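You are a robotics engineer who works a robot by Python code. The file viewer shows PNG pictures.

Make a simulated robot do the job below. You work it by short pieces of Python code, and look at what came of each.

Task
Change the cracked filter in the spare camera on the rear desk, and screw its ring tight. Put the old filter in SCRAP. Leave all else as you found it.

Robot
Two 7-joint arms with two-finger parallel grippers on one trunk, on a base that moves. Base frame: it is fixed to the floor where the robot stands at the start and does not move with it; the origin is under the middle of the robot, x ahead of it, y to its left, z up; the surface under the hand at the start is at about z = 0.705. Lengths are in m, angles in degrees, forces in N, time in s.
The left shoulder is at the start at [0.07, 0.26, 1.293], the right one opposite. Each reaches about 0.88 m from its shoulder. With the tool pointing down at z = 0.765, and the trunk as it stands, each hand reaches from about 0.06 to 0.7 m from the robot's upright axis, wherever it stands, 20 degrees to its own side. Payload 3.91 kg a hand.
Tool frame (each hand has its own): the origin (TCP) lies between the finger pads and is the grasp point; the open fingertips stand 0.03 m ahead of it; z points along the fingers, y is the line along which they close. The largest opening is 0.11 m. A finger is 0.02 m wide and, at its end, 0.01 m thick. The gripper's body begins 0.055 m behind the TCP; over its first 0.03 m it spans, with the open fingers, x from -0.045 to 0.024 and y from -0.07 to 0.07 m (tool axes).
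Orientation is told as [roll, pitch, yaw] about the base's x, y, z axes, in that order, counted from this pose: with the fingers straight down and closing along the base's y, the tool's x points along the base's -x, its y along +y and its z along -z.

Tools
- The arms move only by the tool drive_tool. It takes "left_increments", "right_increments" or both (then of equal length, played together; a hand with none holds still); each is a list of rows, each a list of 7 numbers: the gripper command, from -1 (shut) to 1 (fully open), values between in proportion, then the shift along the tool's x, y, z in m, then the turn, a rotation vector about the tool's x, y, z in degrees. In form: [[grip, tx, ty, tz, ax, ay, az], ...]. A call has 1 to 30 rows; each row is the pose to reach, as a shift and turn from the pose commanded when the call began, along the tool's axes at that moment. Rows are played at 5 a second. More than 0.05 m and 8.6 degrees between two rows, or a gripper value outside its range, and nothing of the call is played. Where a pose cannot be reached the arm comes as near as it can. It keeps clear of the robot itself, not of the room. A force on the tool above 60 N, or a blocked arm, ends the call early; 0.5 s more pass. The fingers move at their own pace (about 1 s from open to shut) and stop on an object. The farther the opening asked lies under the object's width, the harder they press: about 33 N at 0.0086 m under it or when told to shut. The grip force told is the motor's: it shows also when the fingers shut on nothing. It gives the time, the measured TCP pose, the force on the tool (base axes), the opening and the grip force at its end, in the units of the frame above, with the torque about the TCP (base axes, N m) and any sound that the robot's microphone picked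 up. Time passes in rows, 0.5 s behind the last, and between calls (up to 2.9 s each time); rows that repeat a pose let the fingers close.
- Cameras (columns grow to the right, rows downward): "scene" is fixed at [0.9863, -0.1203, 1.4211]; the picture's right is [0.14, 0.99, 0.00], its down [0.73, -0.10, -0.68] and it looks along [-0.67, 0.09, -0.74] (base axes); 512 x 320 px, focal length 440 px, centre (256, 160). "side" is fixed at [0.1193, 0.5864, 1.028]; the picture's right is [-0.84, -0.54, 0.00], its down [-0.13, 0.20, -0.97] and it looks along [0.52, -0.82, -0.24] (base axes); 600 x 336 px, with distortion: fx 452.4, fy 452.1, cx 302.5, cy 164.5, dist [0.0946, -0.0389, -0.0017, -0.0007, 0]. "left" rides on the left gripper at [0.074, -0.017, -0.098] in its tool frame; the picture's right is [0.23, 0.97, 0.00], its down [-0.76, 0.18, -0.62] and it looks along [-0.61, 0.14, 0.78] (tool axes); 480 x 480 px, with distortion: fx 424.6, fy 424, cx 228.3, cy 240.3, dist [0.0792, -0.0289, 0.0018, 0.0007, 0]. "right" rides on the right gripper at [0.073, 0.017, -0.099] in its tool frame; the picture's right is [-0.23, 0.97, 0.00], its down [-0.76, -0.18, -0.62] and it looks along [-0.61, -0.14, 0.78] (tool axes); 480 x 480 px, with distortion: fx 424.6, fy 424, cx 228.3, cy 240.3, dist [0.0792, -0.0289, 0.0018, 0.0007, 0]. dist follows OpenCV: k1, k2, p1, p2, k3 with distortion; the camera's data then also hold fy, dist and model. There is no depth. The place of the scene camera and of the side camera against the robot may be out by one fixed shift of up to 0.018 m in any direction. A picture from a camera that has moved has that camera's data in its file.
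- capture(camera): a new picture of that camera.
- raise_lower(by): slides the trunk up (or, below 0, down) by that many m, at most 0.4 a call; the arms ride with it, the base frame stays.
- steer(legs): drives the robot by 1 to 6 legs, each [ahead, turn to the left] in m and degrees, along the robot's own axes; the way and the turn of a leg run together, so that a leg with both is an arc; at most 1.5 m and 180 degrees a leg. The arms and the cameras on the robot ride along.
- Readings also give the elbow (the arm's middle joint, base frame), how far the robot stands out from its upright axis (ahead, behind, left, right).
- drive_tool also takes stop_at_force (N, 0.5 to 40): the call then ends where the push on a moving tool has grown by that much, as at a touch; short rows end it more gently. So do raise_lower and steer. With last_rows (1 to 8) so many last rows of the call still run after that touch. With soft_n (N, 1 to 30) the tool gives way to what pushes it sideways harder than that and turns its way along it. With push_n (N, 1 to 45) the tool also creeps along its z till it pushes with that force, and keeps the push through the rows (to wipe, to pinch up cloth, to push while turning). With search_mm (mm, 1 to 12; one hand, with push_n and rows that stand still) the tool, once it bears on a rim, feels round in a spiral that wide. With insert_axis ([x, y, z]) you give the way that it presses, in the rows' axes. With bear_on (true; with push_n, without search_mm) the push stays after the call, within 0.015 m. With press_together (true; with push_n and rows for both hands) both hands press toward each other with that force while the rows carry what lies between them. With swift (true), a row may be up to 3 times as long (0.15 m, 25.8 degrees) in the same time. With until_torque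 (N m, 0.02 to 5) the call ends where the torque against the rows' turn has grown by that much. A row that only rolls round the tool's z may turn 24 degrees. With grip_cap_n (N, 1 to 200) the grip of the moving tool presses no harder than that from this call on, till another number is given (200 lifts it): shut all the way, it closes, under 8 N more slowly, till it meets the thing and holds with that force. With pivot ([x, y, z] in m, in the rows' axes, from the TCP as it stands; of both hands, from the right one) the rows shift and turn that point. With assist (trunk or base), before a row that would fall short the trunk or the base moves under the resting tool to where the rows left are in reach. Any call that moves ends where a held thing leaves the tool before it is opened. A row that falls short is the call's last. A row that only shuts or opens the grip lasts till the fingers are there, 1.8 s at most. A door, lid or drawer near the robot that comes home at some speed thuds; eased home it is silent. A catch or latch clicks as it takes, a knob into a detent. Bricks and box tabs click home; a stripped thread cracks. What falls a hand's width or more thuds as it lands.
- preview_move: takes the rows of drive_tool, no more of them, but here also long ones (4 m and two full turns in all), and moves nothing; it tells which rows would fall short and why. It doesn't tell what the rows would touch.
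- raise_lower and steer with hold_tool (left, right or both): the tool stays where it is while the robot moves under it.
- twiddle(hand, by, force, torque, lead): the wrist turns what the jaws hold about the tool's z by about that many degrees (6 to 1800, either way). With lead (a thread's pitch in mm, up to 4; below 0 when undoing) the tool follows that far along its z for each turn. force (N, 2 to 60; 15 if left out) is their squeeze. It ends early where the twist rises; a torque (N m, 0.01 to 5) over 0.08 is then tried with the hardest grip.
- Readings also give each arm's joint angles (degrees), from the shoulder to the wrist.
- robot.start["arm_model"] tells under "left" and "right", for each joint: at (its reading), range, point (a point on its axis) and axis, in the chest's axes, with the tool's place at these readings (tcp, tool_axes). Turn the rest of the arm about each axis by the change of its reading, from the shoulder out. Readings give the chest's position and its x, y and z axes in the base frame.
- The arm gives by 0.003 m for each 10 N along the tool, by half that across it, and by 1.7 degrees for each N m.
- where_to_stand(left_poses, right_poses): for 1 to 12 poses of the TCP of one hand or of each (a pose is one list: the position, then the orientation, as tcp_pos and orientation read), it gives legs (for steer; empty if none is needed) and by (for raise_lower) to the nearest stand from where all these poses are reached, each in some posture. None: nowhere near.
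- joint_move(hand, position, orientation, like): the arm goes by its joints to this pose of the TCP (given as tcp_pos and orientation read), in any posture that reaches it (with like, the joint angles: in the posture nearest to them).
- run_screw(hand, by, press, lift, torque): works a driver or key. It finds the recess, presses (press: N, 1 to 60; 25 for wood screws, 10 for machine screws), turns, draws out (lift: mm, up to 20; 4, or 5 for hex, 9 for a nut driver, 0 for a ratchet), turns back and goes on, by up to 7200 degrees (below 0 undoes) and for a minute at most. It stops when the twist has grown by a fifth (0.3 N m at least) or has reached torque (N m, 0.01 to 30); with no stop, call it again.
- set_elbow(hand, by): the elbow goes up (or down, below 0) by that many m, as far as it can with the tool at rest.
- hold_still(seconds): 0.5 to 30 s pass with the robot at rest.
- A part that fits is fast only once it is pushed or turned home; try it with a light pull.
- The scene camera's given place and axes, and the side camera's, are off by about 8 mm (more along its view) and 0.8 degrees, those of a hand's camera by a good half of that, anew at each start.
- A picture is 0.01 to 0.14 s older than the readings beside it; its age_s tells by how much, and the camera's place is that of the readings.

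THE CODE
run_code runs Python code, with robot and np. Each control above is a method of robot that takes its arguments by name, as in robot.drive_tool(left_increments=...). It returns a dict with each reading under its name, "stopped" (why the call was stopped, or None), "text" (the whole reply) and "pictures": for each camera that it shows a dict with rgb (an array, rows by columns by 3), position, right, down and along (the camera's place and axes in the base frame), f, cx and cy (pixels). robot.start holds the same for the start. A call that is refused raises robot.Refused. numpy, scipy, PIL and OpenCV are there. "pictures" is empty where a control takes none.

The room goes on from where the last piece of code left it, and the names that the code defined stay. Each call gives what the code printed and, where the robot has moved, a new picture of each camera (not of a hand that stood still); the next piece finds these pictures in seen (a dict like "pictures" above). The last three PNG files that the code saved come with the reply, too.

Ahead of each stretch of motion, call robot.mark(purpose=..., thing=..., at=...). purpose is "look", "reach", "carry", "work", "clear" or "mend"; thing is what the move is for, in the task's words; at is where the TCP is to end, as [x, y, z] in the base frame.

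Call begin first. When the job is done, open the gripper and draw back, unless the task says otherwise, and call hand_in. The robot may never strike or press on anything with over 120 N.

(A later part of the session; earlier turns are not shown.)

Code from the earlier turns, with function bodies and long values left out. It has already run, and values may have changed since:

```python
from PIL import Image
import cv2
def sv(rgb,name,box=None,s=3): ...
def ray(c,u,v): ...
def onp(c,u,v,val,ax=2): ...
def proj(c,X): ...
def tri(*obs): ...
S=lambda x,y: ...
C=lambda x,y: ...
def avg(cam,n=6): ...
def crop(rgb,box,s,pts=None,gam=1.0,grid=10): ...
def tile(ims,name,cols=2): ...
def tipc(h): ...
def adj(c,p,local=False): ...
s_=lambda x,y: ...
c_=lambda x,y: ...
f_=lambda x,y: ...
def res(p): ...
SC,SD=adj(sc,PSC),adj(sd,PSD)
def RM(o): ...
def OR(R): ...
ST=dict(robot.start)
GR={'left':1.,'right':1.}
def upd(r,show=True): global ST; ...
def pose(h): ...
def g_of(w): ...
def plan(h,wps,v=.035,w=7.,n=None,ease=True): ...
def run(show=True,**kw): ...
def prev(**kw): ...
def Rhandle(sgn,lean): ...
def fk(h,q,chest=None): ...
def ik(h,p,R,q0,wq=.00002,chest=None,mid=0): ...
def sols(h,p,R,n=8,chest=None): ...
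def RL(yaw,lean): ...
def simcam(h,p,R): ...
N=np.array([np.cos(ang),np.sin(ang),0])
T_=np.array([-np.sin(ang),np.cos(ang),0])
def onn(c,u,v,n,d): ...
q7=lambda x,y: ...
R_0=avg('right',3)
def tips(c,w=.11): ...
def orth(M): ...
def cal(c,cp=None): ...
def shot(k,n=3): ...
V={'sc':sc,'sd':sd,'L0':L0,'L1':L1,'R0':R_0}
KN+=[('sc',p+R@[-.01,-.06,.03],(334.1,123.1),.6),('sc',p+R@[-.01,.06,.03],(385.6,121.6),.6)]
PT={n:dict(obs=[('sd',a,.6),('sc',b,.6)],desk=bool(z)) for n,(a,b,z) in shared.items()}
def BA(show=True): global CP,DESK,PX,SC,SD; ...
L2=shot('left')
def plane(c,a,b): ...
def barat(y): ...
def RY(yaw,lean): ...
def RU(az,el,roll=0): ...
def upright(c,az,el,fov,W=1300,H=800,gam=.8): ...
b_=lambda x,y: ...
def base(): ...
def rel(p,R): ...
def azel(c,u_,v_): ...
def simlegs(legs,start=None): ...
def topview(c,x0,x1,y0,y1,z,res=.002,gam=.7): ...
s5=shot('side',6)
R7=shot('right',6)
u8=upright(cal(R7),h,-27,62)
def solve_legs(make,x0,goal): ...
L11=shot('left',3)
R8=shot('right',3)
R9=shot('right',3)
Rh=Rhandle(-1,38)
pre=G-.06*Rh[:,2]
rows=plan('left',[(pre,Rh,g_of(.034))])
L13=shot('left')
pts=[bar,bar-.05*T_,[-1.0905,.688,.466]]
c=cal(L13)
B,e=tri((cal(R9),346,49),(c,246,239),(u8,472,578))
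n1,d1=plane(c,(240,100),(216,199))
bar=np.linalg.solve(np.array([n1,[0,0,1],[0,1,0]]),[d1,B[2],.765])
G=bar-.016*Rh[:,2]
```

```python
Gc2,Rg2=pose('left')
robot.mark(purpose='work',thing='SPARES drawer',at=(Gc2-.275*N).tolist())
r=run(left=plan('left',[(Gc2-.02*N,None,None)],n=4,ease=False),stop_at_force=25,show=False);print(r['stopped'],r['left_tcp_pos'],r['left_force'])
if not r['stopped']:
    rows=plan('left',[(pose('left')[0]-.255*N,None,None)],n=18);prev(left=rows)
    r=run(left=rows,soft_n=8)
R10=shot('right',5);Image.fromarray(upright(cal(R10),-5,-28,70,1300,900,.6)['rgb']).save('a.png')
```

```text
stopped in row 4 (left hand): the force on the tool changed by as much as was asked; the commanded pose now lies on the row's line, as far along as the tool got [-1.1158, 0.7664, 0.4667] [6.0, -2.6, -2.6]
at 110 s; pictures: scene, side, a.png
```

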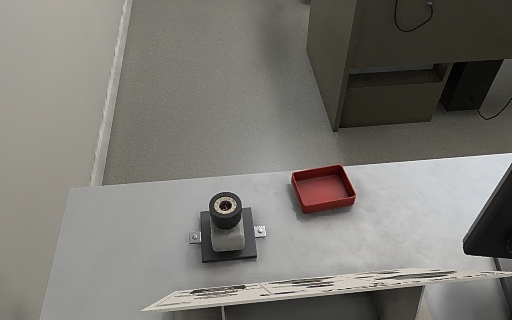

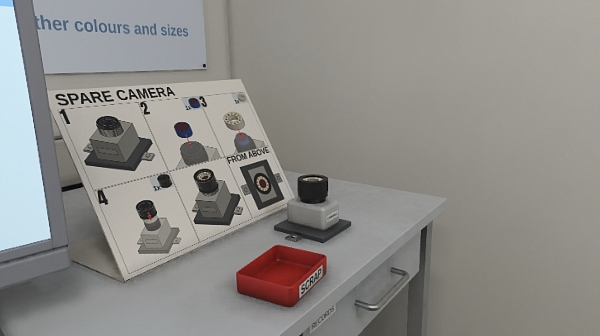

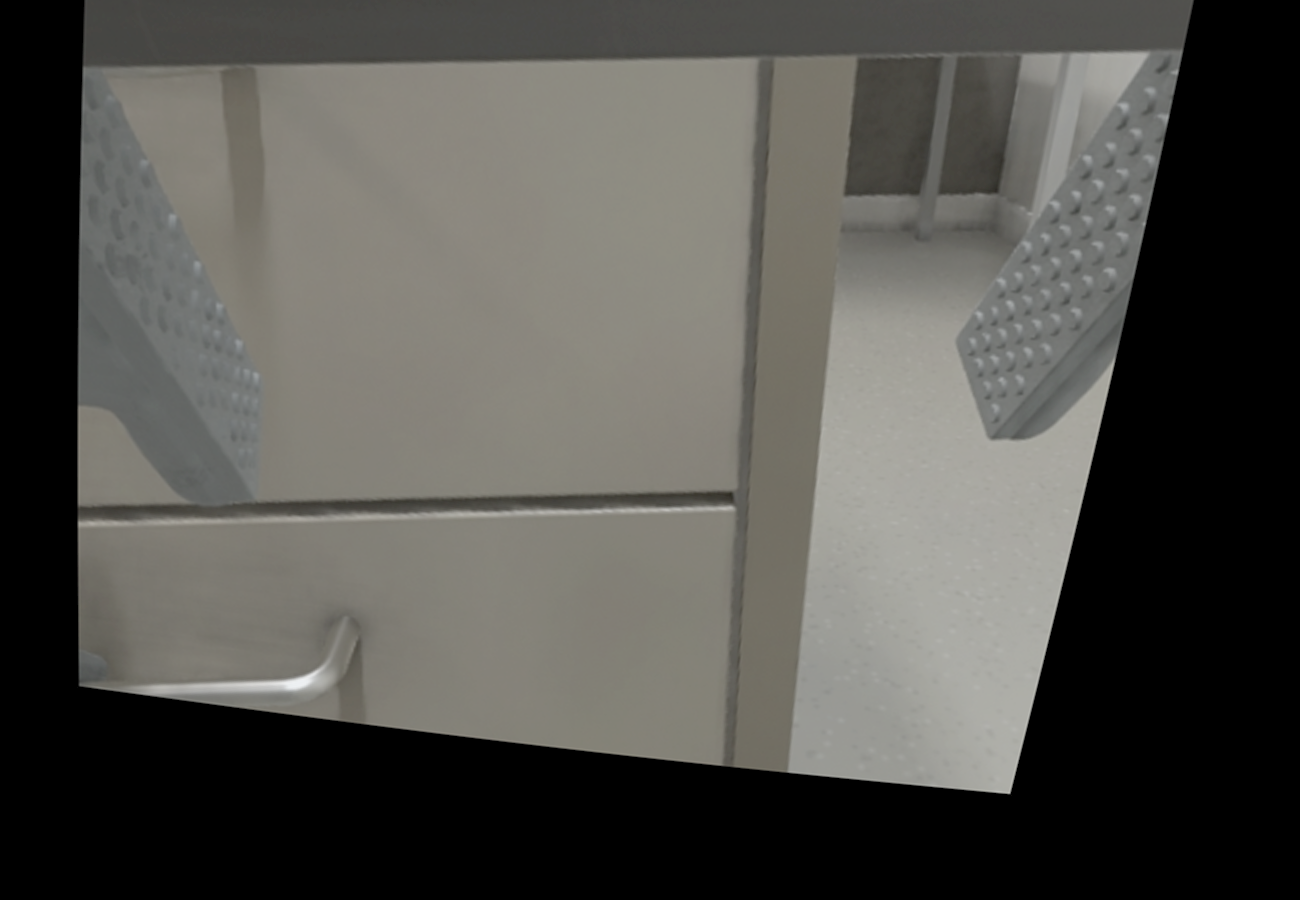

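```python
print(r['text'])
L14=shot('left',3)
tile([crop(R9['rgb'],(120,0,480,160),3,None,.6,20),crop(R10['rgb'],(120,0,480,160),3,None,.6,20)],'a.png',1)
tile([Image.fromarray(upright(cal(R8),-19,-9,26,1300,600)['rgb']),Image.fromarray(upright(cal(L11),-17,0,36,1300,600)['rgb'])],'b.png',1)
Image.fromarray(upright(cal(R7),-52,-28,46,1000,1000,.6)['rgb']).save('c.png')
```

```text
time_s: 110.4
left_tcp_pos: [-1.1158, 0.7664, 0.4667]
left_orientation: [39.1, -0.3, -92.1]
left_force: [6.0, -2.6, -2.6]
left_wrist_torque: [0.12, -0.12, 0.01]
left_width: 0.0099
left_finger_force: 32.7
left_joint angles: [78.0, -10.3, -121.4, 53.8, -44.9, -29.8, 67.2]
left_elbow: [-1.3506, 0.9635, 0.801]
right_tcp_pos: [-1.2509, 0.5724, 0.6402]
right_orientation: [0.0, -35.1, 4.4]
right_force: [0.4, -0.1, -0.6]
right_wrist_torque: [-0.03, 0.0, -0.01]
right_width: 0.1102
right_finger_force: 0.1
right_joint angles: [92.3, 38.5, -98.9, 122.2, -72.7, -36.4, 162.3]
right_elbow: [-1.4264, 0.3269, 0.9012]
left joints allow a turn about the tool's z of: [260.0, -240.0]
trunk travel left (down, up): [-0.405, 0.535]
robot x, y, heading: [-1.7856, 0.8212, -3.0]
stands out: [0.706, 0.284, 0.326, 0.541]
chest position: [-1.7878, 0.8211, 0.8959]
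chest axes: [[0.9985, -0.0549, -0.0011], [0.0549, 0.9985, 0.0004], [0.0011, -0.0005, 1.0]]
stopped in row 4 (left hand): the force on the tool changed by as much as was asked; the commanded pose now lies on the row's line, as far along as the tool got
at 110 s; pictures: a.png, b.png, c.png
```

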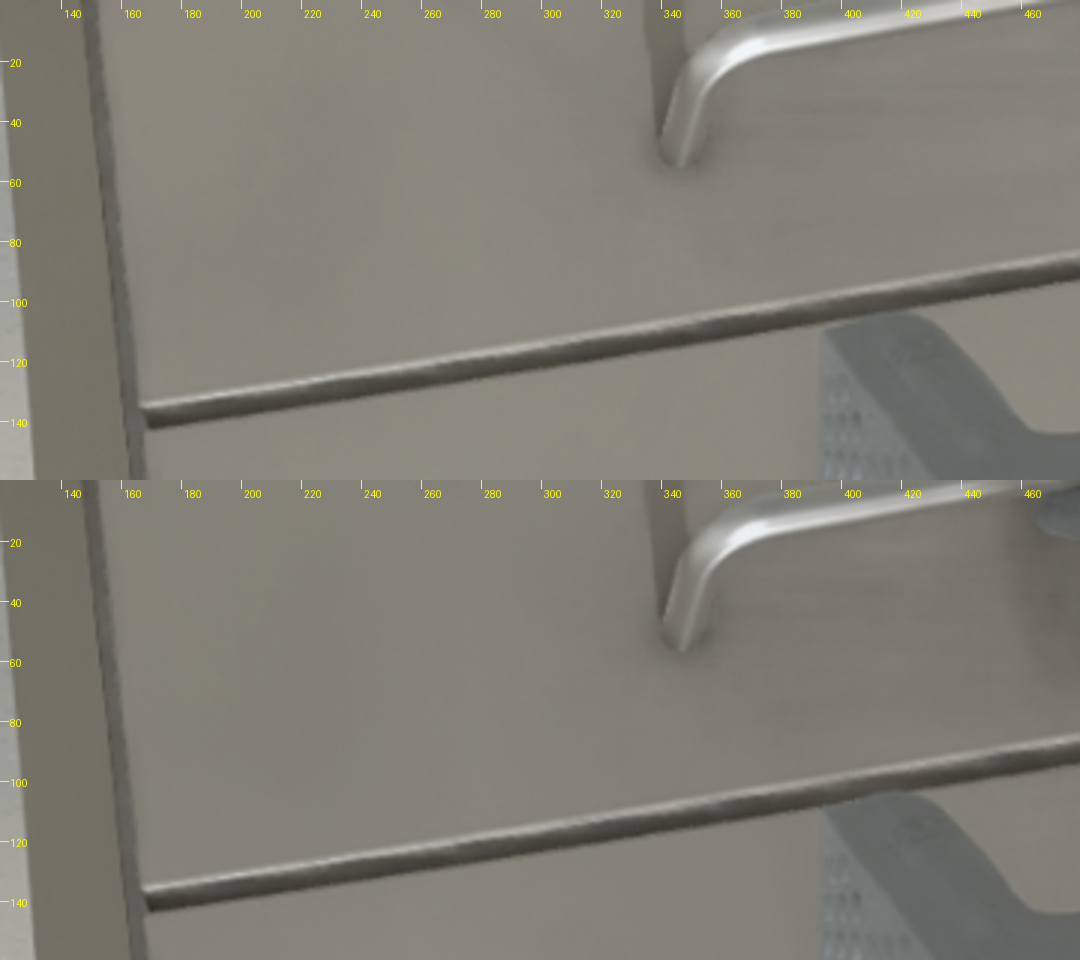

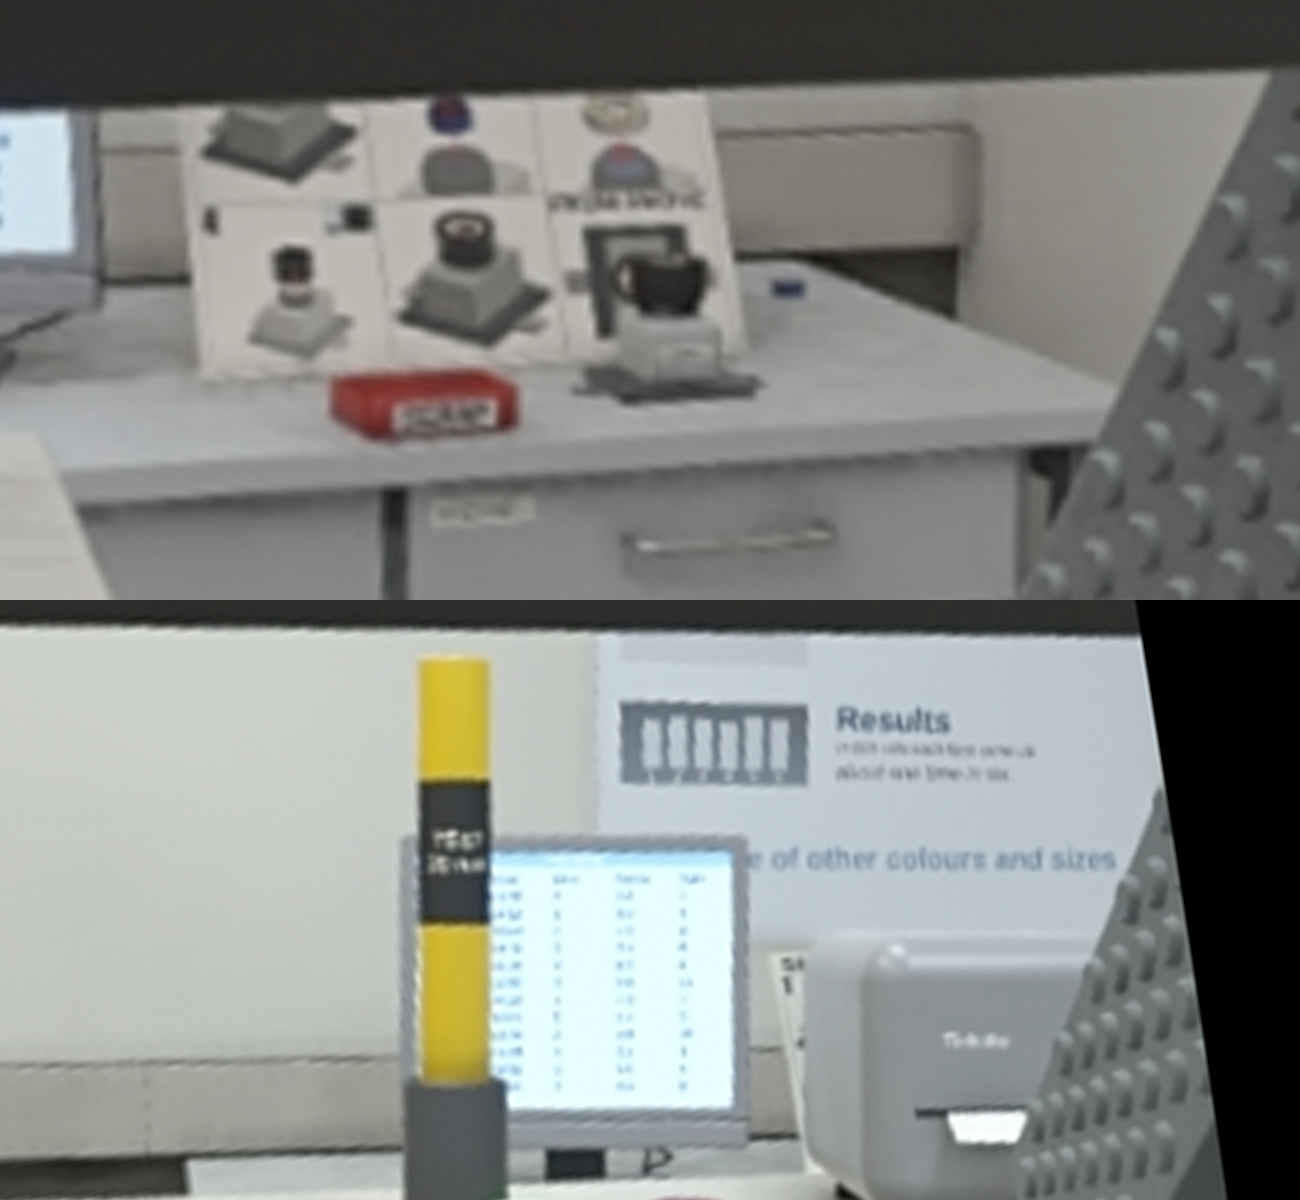

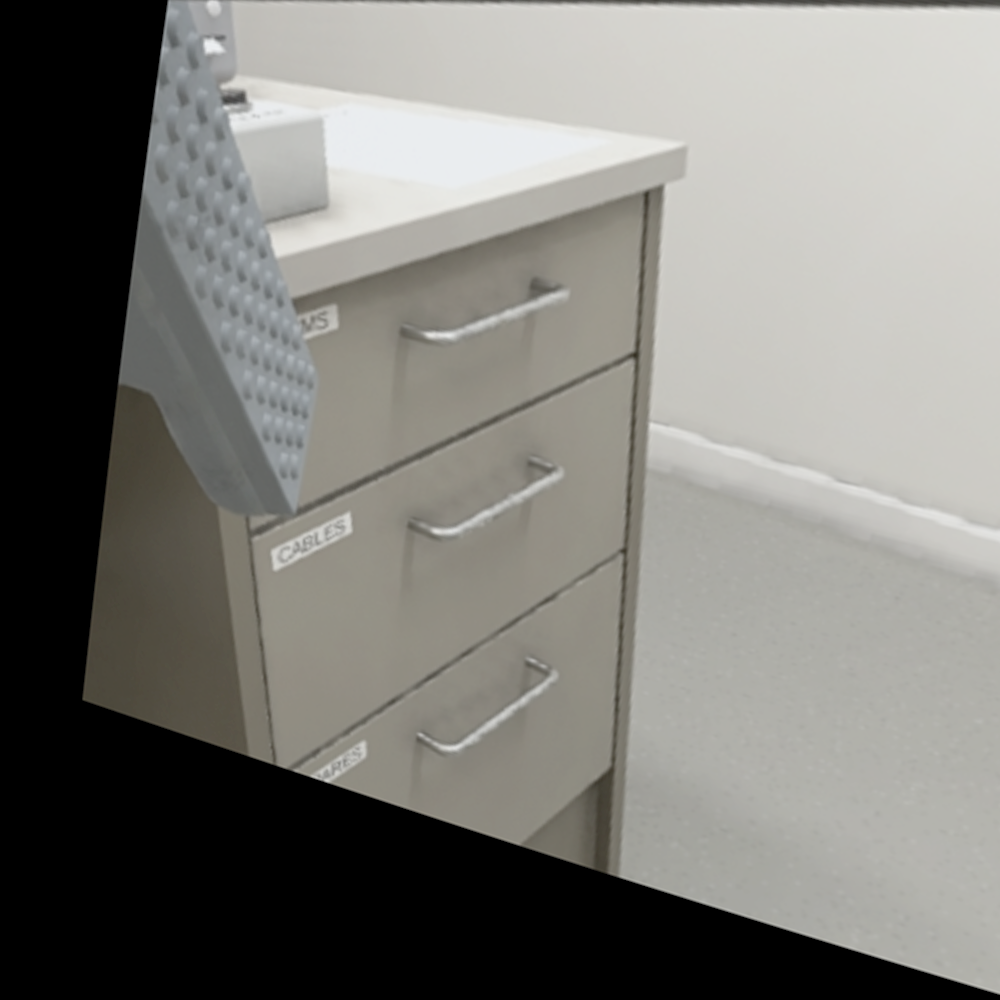

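```python
v=upright(cal(R8),-19,-9,26,1300,600)
print('filter',onp(v,789,296,.704),'sheet corner',onp(v,748,357,.704),'sheet l',onp(v,200,378,.704),'far corner',onp(v,808,259,.704),'front corner',onp(v,1120,392,.704))
o,d1=ray(v,773,288);_,d2=ray(v,805,288);print('width',np.linalg.norm(d1-d2)*2.5)
print('wall corner',onp(v,958,320,1.17,0),onp(v,975,125,1.17,0),onp(v,975,245,1.17,0))
print(robot.where_to_stand(right_poses=[[1.0,-.33,.735,0,0,0]])['text'])
print(robot.where_to_stand(right_poses=[[.96,-.33,.735,0,0,0]])['text'])
print('R0 limit',onp(cal(R_0),190,335,.704),onp(cal(R_0),400,305,.704),onp(cal(R_0),300,320,.722))
```

```text
filter [ 0.852  -0.3064  0.704 ] sheet corner [ 0.5866 -0.1671  0.704 ] sheet l [0.6352 0.2383 0.704 ] far corner [ 1.0538 -0.4062  0.704 ] front corner [ 0.3708 -0.3647  0.704 ]
width 0.02834474724575734
wall corner [ 1.17   -0.6166  0.6166] [ 1.17   -0.6315  0.8122] [ 1.17   -0.6338  0.6917]
legs: None
by: None
legs: None
by: None
R0 limit [ 0.8938 -0.422   0.704 ] [ 0.8959 -0.1741  0.704 ] [ 0.8756 -0.287   0.722 ]
at 110 s; pictures: scene, side
```

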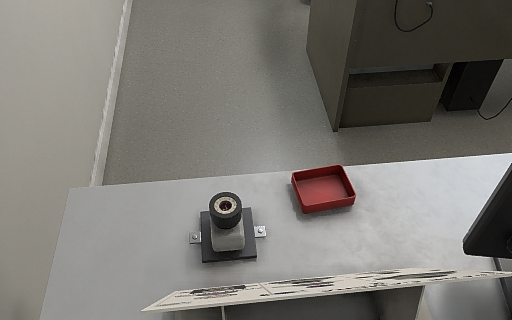

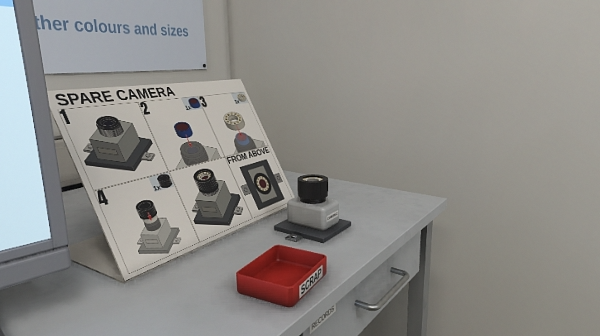

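```python
p0,Ra=pose('left');g=g_of(.03)
def mk(pl,Rl,pr,Rr):
    GR['left']=g
    rl=[[g,0,0,0,0,0,0]]*2+plan('left',[(p0-.05*Ra[:,2],None,None),(*rel(pl,Rl),g_of(.08))],n=14)
    GR['left']=-1
    return rl,plan('right',[(*rel(pr,Rr),1)],n=16)
for pl,Rl in (([.33,.08,.55],RY(-45,10)),([.36,.08,.53],RY(-45,0)),([.36,.10,.53],RY(-60,0))):
    rl,rr=mk(pl,Rl,[.56,-.16,.65],RY(5,22));prev(left=rl,right=rr)
    for h,(p,R) in (('left',rel(pl,Rl)),('right',rel([.56,-.16,.65],RY(5,22)))):
        q,e=ik(h,p,R,np.array(ST[h+'_joint angles']));o,B=base();print(q.round(0),round(e,4),(fk(h,q)[2][3]-o)@B)
```

```text
every row is in reach
[ 101.    1. -128.  135.  -52.  -27.  170.] 0.0 [0.4433 0.2394 0.9512]
[ 95.  26. -97. 108. -79. -18. 166.] 0.0 [ 0.4201 -0.3966  0.9248]
every row is in reach
[  94.    5. -120.  122.  -63.  -12.  158.] 0.0 [0.4477 0.2671 0.906 ]
[ 95.  26. -97. 108. -79. -18. 166.] 0.0 [ 0.4201 -0.3966  0.9248]
every row is in reach
[  95.    7. -122.  124.  -60.  -13.  142.] 0.0 [0.4468 0.2823 0.9149]
[ 95.  26. -97. 108. -79. -18. 166.] 0.0 [ 0.4201 -0.3966  0.9248]
at 110 s; pictures: scene, side
```

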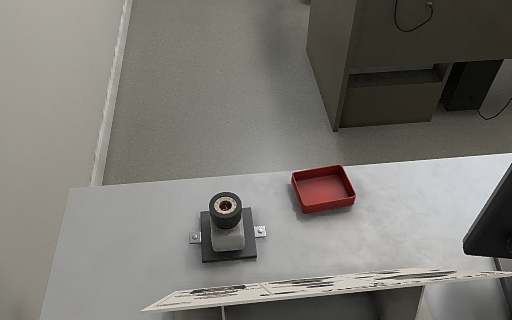

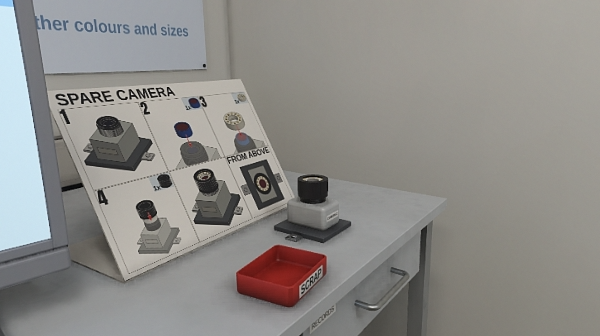

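```python
rl,_=mk([.36,.10,.53],RY(-60,0),[.56,-.16,.65],RY(5,22))
rr=[[1,0,0,0,0,0,0]]*8+plan('right',[(*rel([.56,-.16,.65],RY(5,22)),1)],n=8)
robot.mark(purpose='clear',thing='SPARES drawer handle',at=rel([.36,.10,.53],np.eye(3))[0].tolist())
r=run(left=rl,right=rr,show=False);print(r['stopped'],r['stands out'],r['left_width'],r['left_joint angles'],r['right_joint angles'])
if not r['stopped'] and r['stands out'][0]<.635:
    r=upd(robot.raise_lower(by=.4))
def clear(legs):
    o,B=base();E=(np.array(ST['right_elbow'])-o)@B;pth=simlegs(legs);h=np.radians(pth[:,2])
    ex=pth[:,0]+E[0]*np.cos(h)-E[1]*np.sin(h);ey=pth[:,1]+E[0]*np.sin(h)+E[1]*np.cos(h)
    dx=np.maximum(np.maximum(-1.12-pth[:,0],pth[:,0]+.42),0);dy=np.maximum(.455-.041*np.clip(pth[:,0],-1.12,-.42)-pth[:,1],0)
    print('end',pth[-1],'wall',(ey-.07+.605+.041*ex).min().round(3),'op desk',(np.hypot(dx,dy)-.284).min().round(3))
clear([[0,-84],[.03,0],[1.05,85]]);clear([[0,-82],[1.08,80]])
```

```text
None [0.588, 0.284, 0.376, 0.459] 0.0795 [92.3, 9.7, -116.8, 124.8, -66.7, -12.5, 142.0] [100.6, 24.7, -104.5, 108.8, -72.8, -15.7, 168.0]
time_s: 120.8
left_tcp_pos: [-1.4217, 0.903, 0.9324]
left_orientation: [-0.1, 0.3, -63.2]
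left_force: [-0.3, 0.7, 0.1]
left_wrist_torque: [0.0, 0.01, 0.01]
left_width: 0.0795
left_finger_force: 0.1
left_joint angles: [92.3, 9.5, -117.0, 124.7, -66.6, -12.6, 141.9]
left_elbow: [-1.3239, 1.0942, 1.296]
right_tcp_pos: [-1.2349, 0.6316, 1.0502]
right_orientation: [0.1, -22.0, 2.0]
right_force: [-0.3, -0.1, 0.0]
right_wrist_torque: [0.02, 0.05, 0.03]
right_width: 0.1102
right_finger_force: 0.1
right_joint angles: [100.4, 24.7, -104.7, 108.9, -72.7, -15.9, 168.0]
right_elbow: [-1.3863, 0.4095, 1.352]
trunk travel left (down, up): [-0.805, 0.135]
robot x, y, heading: [-1.7852, 0.8212, -3.1]
stands out: [0.588, 0.284, 0.375, 0.459]
chest position: [-1.7874, 0.822, 1.2944]
chest axes: [[0.9985, -0.0552, -0.0003], [0.0552, 0.9985, 0.0], [0.0003, -0.0001, 1.0]]
end [-1.1026  0.1196 -2.1   ] wall 0.142 op desk 0.095
end [-1.0832  0.1167 -5.1   ] wall 0.143 op desk 0.09
at 121 s; pictures: scene, right, left, side
```

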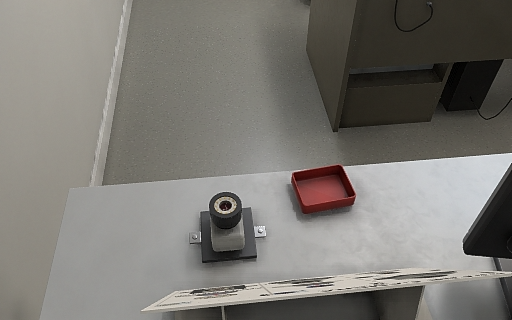

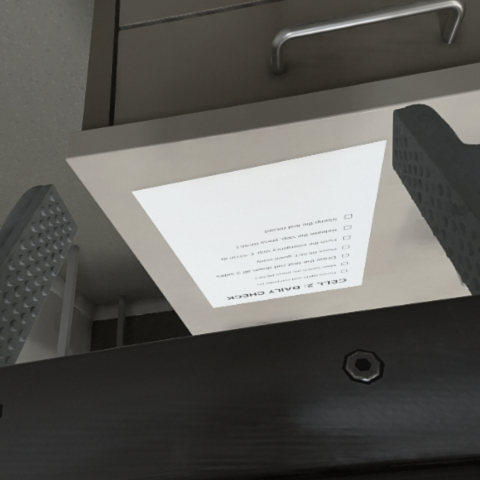

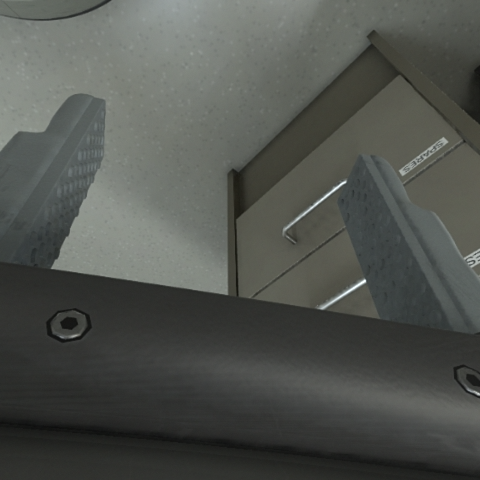

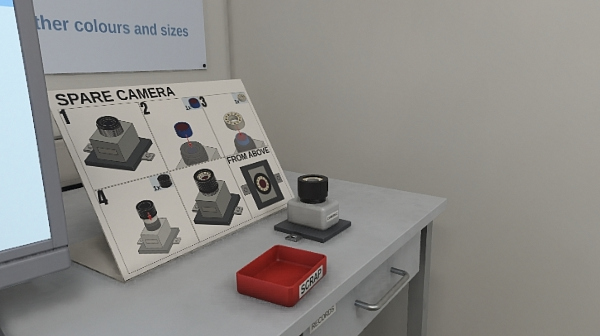

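```python
legs=[[0,-86],[1.12,84]];clear(legs);clear([[0,-84],[1.12,81.5]])
robot.mark(purpose='reach',thing='new filter',at=[.91,-.33,.735])
r=upd(robot.steer(legs=legs),False);print(r['stopped'],r['robot x, y, heading'])
if not r['stopped']:
    legs=solve_legs(lambda x:[[x[0],x[1]],[x[0],x[2]]],np.array([.55,-1,3]),np.array([.0,-.02,0.]));print(legs);clear(legs)
    r=upd(robot.steer(legs=legs))
    R11=shot('right',5);L15=shot('left',4)
    Image.fromarray(upright(cal(R11),-8,-40,62,1300,900,.7)['rgb']).save('a.png')
```

```text
end [-1.0891  0.0721 -5.1   ] wall 0.097 op desk 0.134
end [-1.0755  0.0773 -5.6   ] wall 0.104 op desk 0.124
None [-1.0595, 0.0776, -5.1]
[[0.532, -2.7], [0.532, 7.8]]
end [-0.0006 -0.0183  0.    ] wall 0.096 op desk 0.138
time_s: 136.9
left_tcp_pos: [0.3725, 0.0716, 0.9338]
left_orientation: [-0.1, 0.3, -60.9]
left_force: [0.6, -0.1, -0.1]
left_wrist_torque: [0.0, 0.02, 0.0]
left_width: 0.0795
left_finger_force: 0.0
left_joint angles: [92.4, 9.6, -116.9, 124.8, -66.6, -12.5, 141.9]
left_elbow: [0.4625, 0.262, 1.2978]
right_tcp_pos: [0.5705, -0.1925, 1.0491]
right_orientation: [0.1, -22.1, 4.3]
right_force: [-0.1, 0.7, 0.1]
right_wrist_torque: [-0.01, 0.0, 0.02]
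right_width: 0.1102
right_finger_force: 0.1
right_joint angles: [100.4, 24.8, -104.5, 108.8, -72.7, -15.9, 167.9]
right_elbow: [0.4268, -0.4213, 1.3491]
trunk travel left (down, up): [-0.805, 0.135]
robot x, y, heading: [0.0104, -0.0246, -0.5]
stands out: [0.589, 0.284, 0.375, 0.46]
chest position: [0.0108, -0.025, 1.2957]
chest axes: [[0.9999, -0.0138, -0.0009], [0.0138, 0.9999, 0.0002], [0.0009, -0.0002, 1.0]]
at 137 s; pictures: scene, right, left, side, a.png
```

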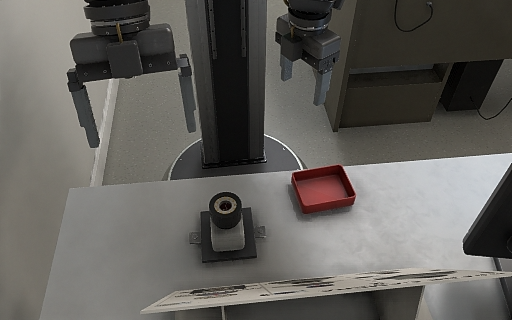

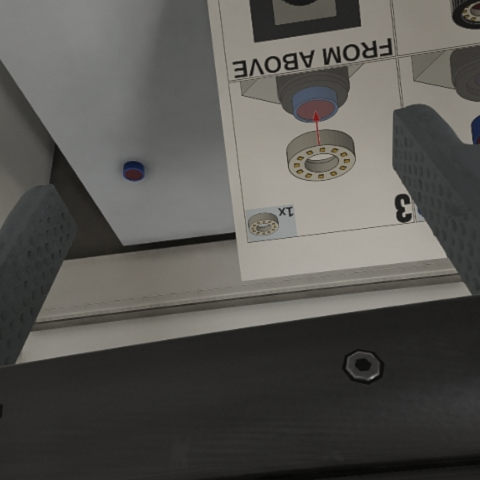

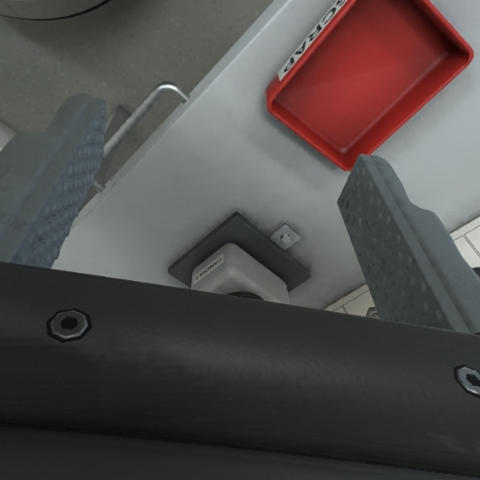

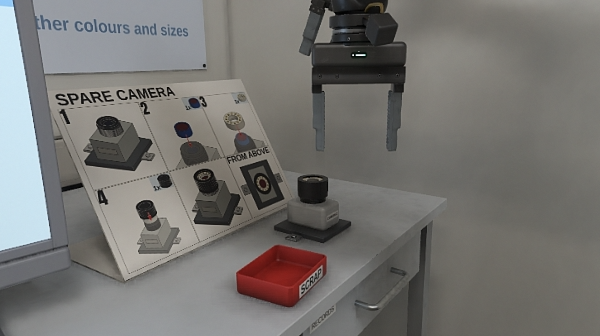

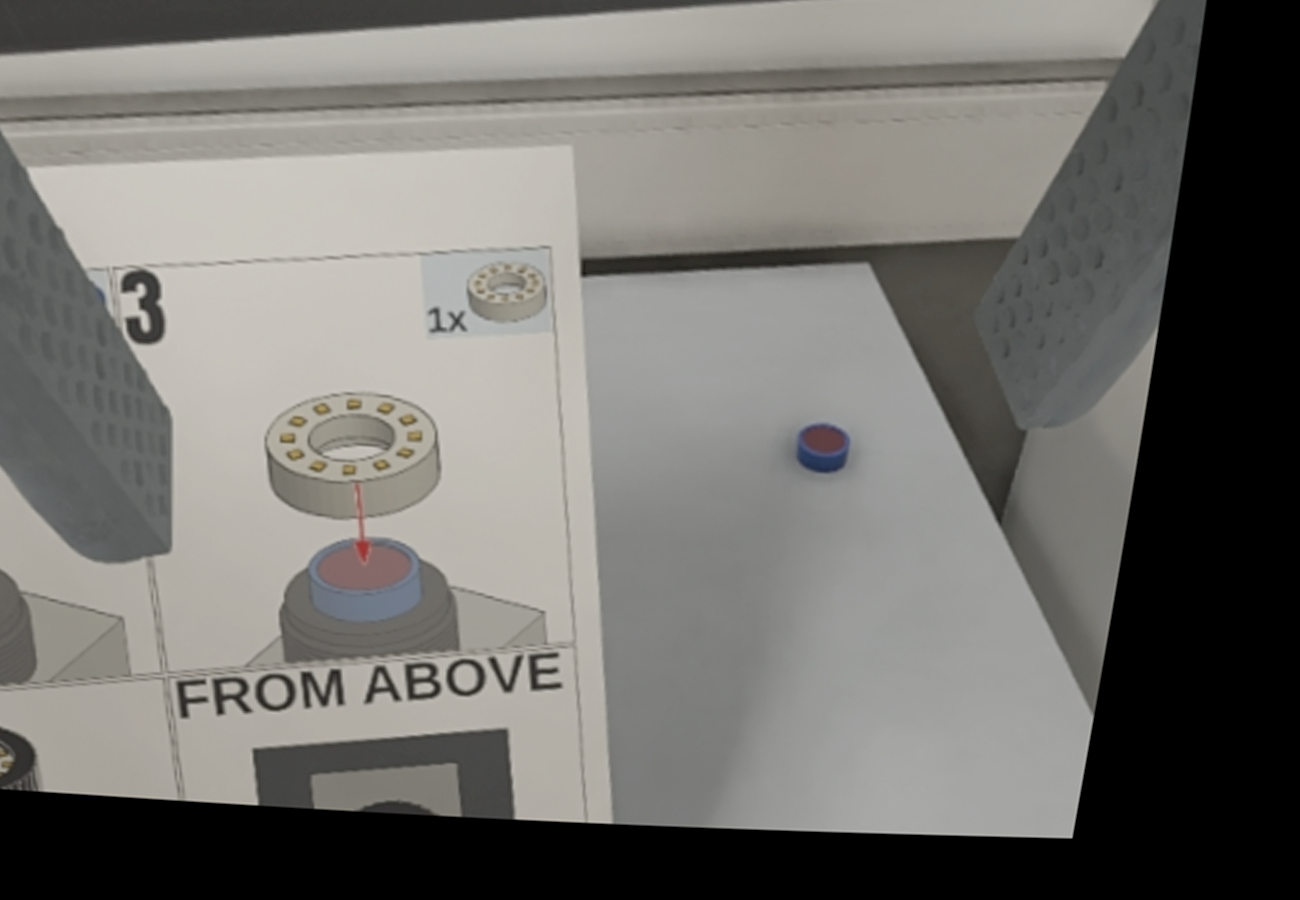

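```python
c6=shot('scene',4);s6=shot('side',4)
def fpts(h):
    p,R=pose(h);w=ST[h+'_width']/2
    return [p+R@[a*.01,s*b,.03] for s in (-1,1) for a in (-1,1) for b in (w,w+.01)]
F=fpts('left')+fpts('right')
tile([crop(c6['rgb'],(70,110,210,160),8,proj(SC,F),.7),crop(c6['rgb'],(240,60,380,110),8,proj(SC,F),.7),crop(s6['rgb'],(290,115,430,165),8,proj(SD,F),.7)],'a.png',1)
crop(L15['rgb'],(150,190,330,310),7,proj(cal(L15),[PX[k] for k in ('pnl','pnr','pfl','pflb','tab')]),.6).save('b.png')
c=cal(R11)
print(proj(c,[PX['sheet']]),onp(c,133.5,174,.72),onp(c,122,246,.704))
tile([crop(R11['rgb'],(115,153,153,191),14,None,.7),crop(np.rot90(R11['rgb'],2),(110,290,210,420),6,None,1,0)],'c.png')
```

```text
[[243.9    281.1369]] [ 0.9264 -0.3446  0.72  ] [ 1.1423 -0.4402  0.704 ]
at 137 s; pictures: a.png, b.png, c.png
```

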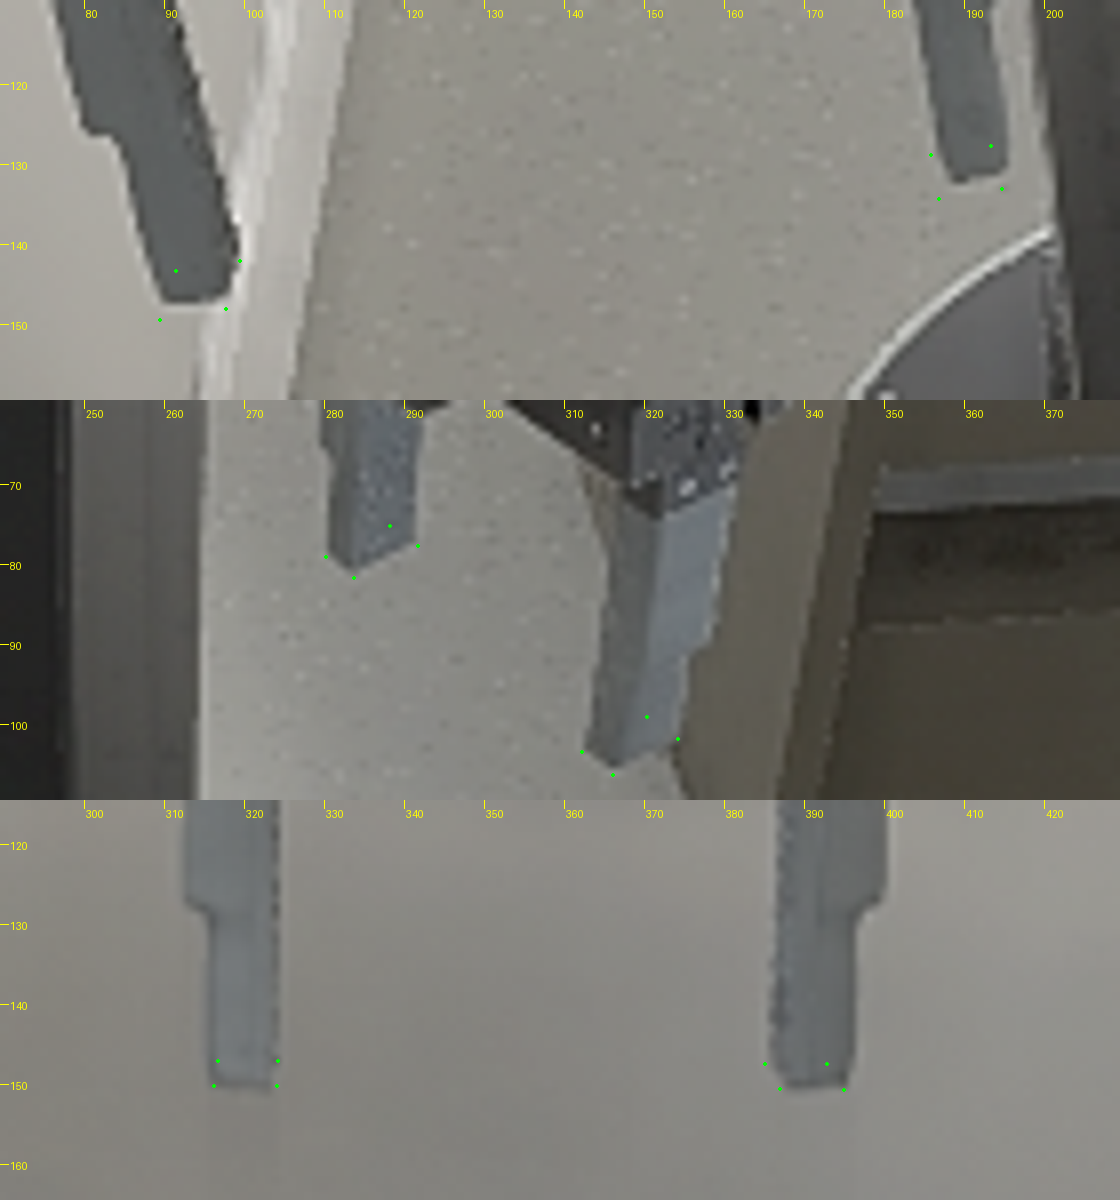

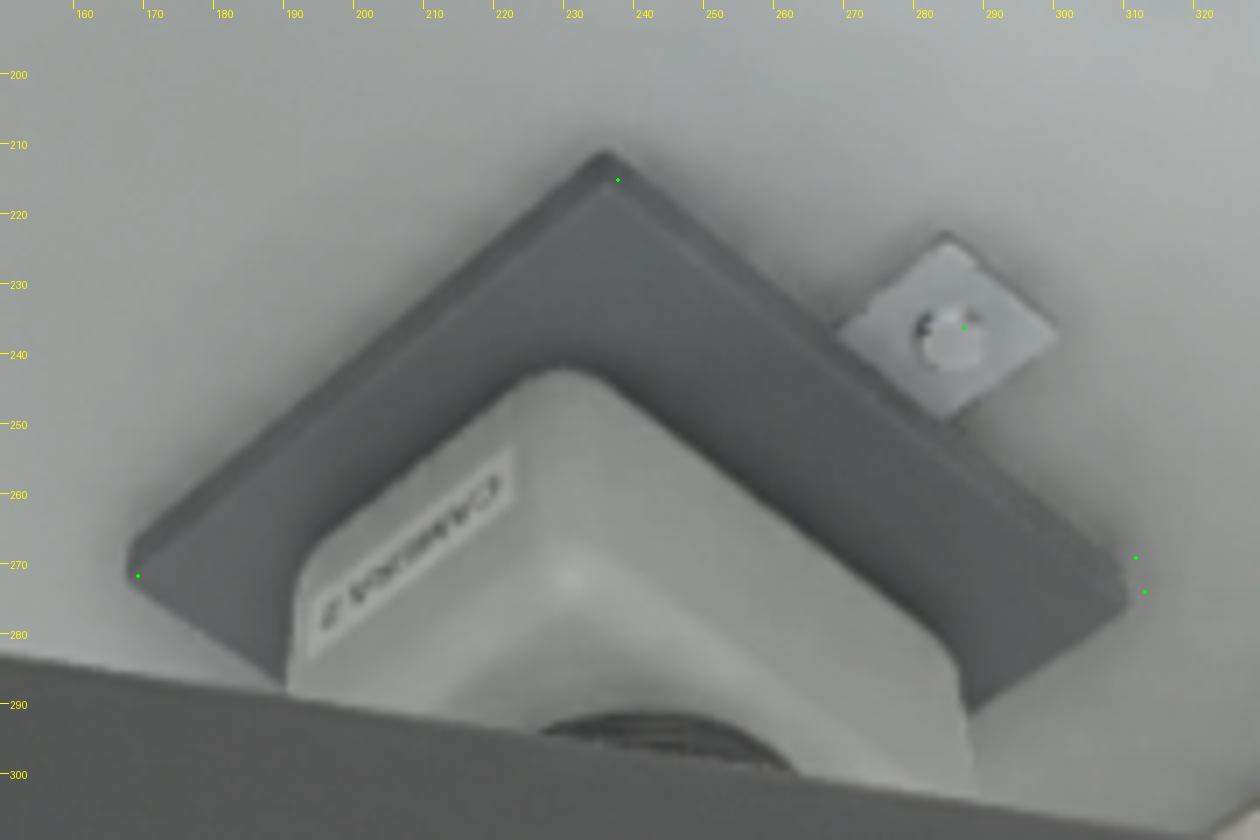

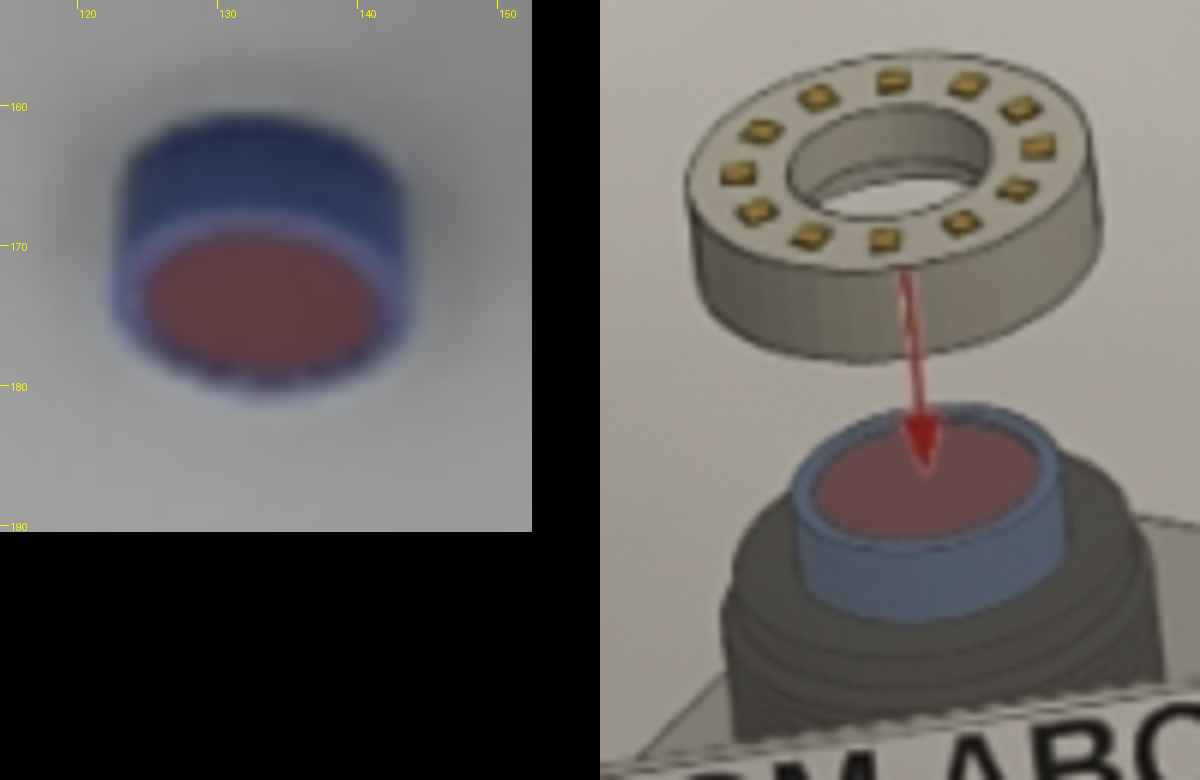

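```python
V['L15']=L15;V['R11']=R11
PT['pnl']['obs'].append(('L15',(236,216),1.5));PT['pnr']['obs'].append(('L15',(167.3,271.3),1.5));PT['pfl']['obs'].append(('L15',(311.3,275.8),1.5));PT['tab']['obs'].append(('L15',(285.3,238.3),1.5))
PT['sheet']['obs'].append(('R11',(241.5,280),2))
p,R=pose('right');w=ST['right_width']/2+.005
KN+=[('sc',p+R@[-.01,-w,.03],(93.6,147.7),.8),('sc',p+R@[-.01,w,.03],(191.6,132.3),.8)]
p,R=pose('left');w=ST['left_width']/2+.005
for s_g,off in ((1,(-.2,.3)),(-1,(.8,.3))):
    X=p+R@[0,s_g*w,.03];KN.append(('sd',X,proj(SD,X)[0]+off,.7));KN.append(('sc',X,proj(SC,X)[0]+[.2,-.4],.7))
o=BA()
def planeview(c,O,ex,ey,w,h,res):
    a,b=np.meshgrid(np.arange(0,w,res),np.arange(0,h,res))
    X=O+a[...,None]*ex+b[...,None]*ey;uv=proj(c,X.reshape(-1,3)).reshape(*a.shape,2).astype('f4')
    return Image.fromarray(cv2.remap(c['rgb'],uv[...,0],uv[...,1],cv2.INTER_CUBIC))
ex=PX['shr']-PX['shl'];ex/=np.linalg.norm(ex);ey=PX['shr']-PX['sheet'];ey-=ex*(ey@ex);ey/=np.linalg.norm(ey)
O=PX['sheet']-.14*ex+.035*ey
planeview(cal(R11),O,ex,ey,.14,.14,.00014).save('a.png')
planeview(cal(s5),O-.14*ex,ex,ey,.28,.14,.0002).save('b.png')
FP=onp(cal(R11),133.2,173.8,.717);print(FP)
print(robot.where_to_stand(right_poses=[[*FP[:2],.739,0,0,10],[*FP[:2],.82,0,0,10]])['text'])
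print('leg',onp(cal(L2),32,93,0),onp(cal(L2),20,92,0),onp(cal(L2),43,93,0))
```

```text
26.40054768463318 {'scene': array([ 0.0123,  0.0079, -0.0069,  0.002 ,  0.0139,  0.0081]), 'side': array([ 0.0035,  0.0064, -0.0021, -0.0032,  0.0033,  0.0027]), 'left': array([-0.001 ,  0.0067,  0.0089, -0.008 , -0.0021,  0.0069]), 'right': array([ 0.0024,  0.0001,  0.0059, -0.003 ,  0.0026,  0.0013])} [0.7041 0.3901 0.0427 0.0294]
{'ring': array([ 0.536 , -0.093 ,  0.8017]), 'pnl': array([ 0.4836, -0.042 ,  0.7138]), 'pnr': array([ 0.4792, -0.14  ,  0.7129]), 'pfl': array([ 0.5912, -0.0462,  0.7123]), 'pflb': array([ 0.5913, -0.0463,  0.7043]), 'tab': array([ 0.5383, -0.0316,  0.7089]), 'corner': array([ 0.3726, -0.4054,  0.7041]), 'sheet': array([ 0.787 , -0.2001,  0.9682]), 'label': array([0.4115, 0.1193, 0.6485]), 'shl': array([0.6567, 0.2241, 0.7051]), 'shr': array([ 0.6415, -0.193 ,  0.7046]), 'postB': array([ 0.402 , -0.1555,  0.6294])}
[ 0.93   -0.3455  0.717 ]
legs: [[0.0, 11.3], [0.3824, 0.0], [0.0, -11.3]]
by: -0.2
leg [ 0.4144 -0.3522  0.    ] [ 0.3963 -0.3501  0.    ] [ 0.4318 -0.3527  0.    ]
at 137 s; pictures: scene, side, a.png, b.png
```

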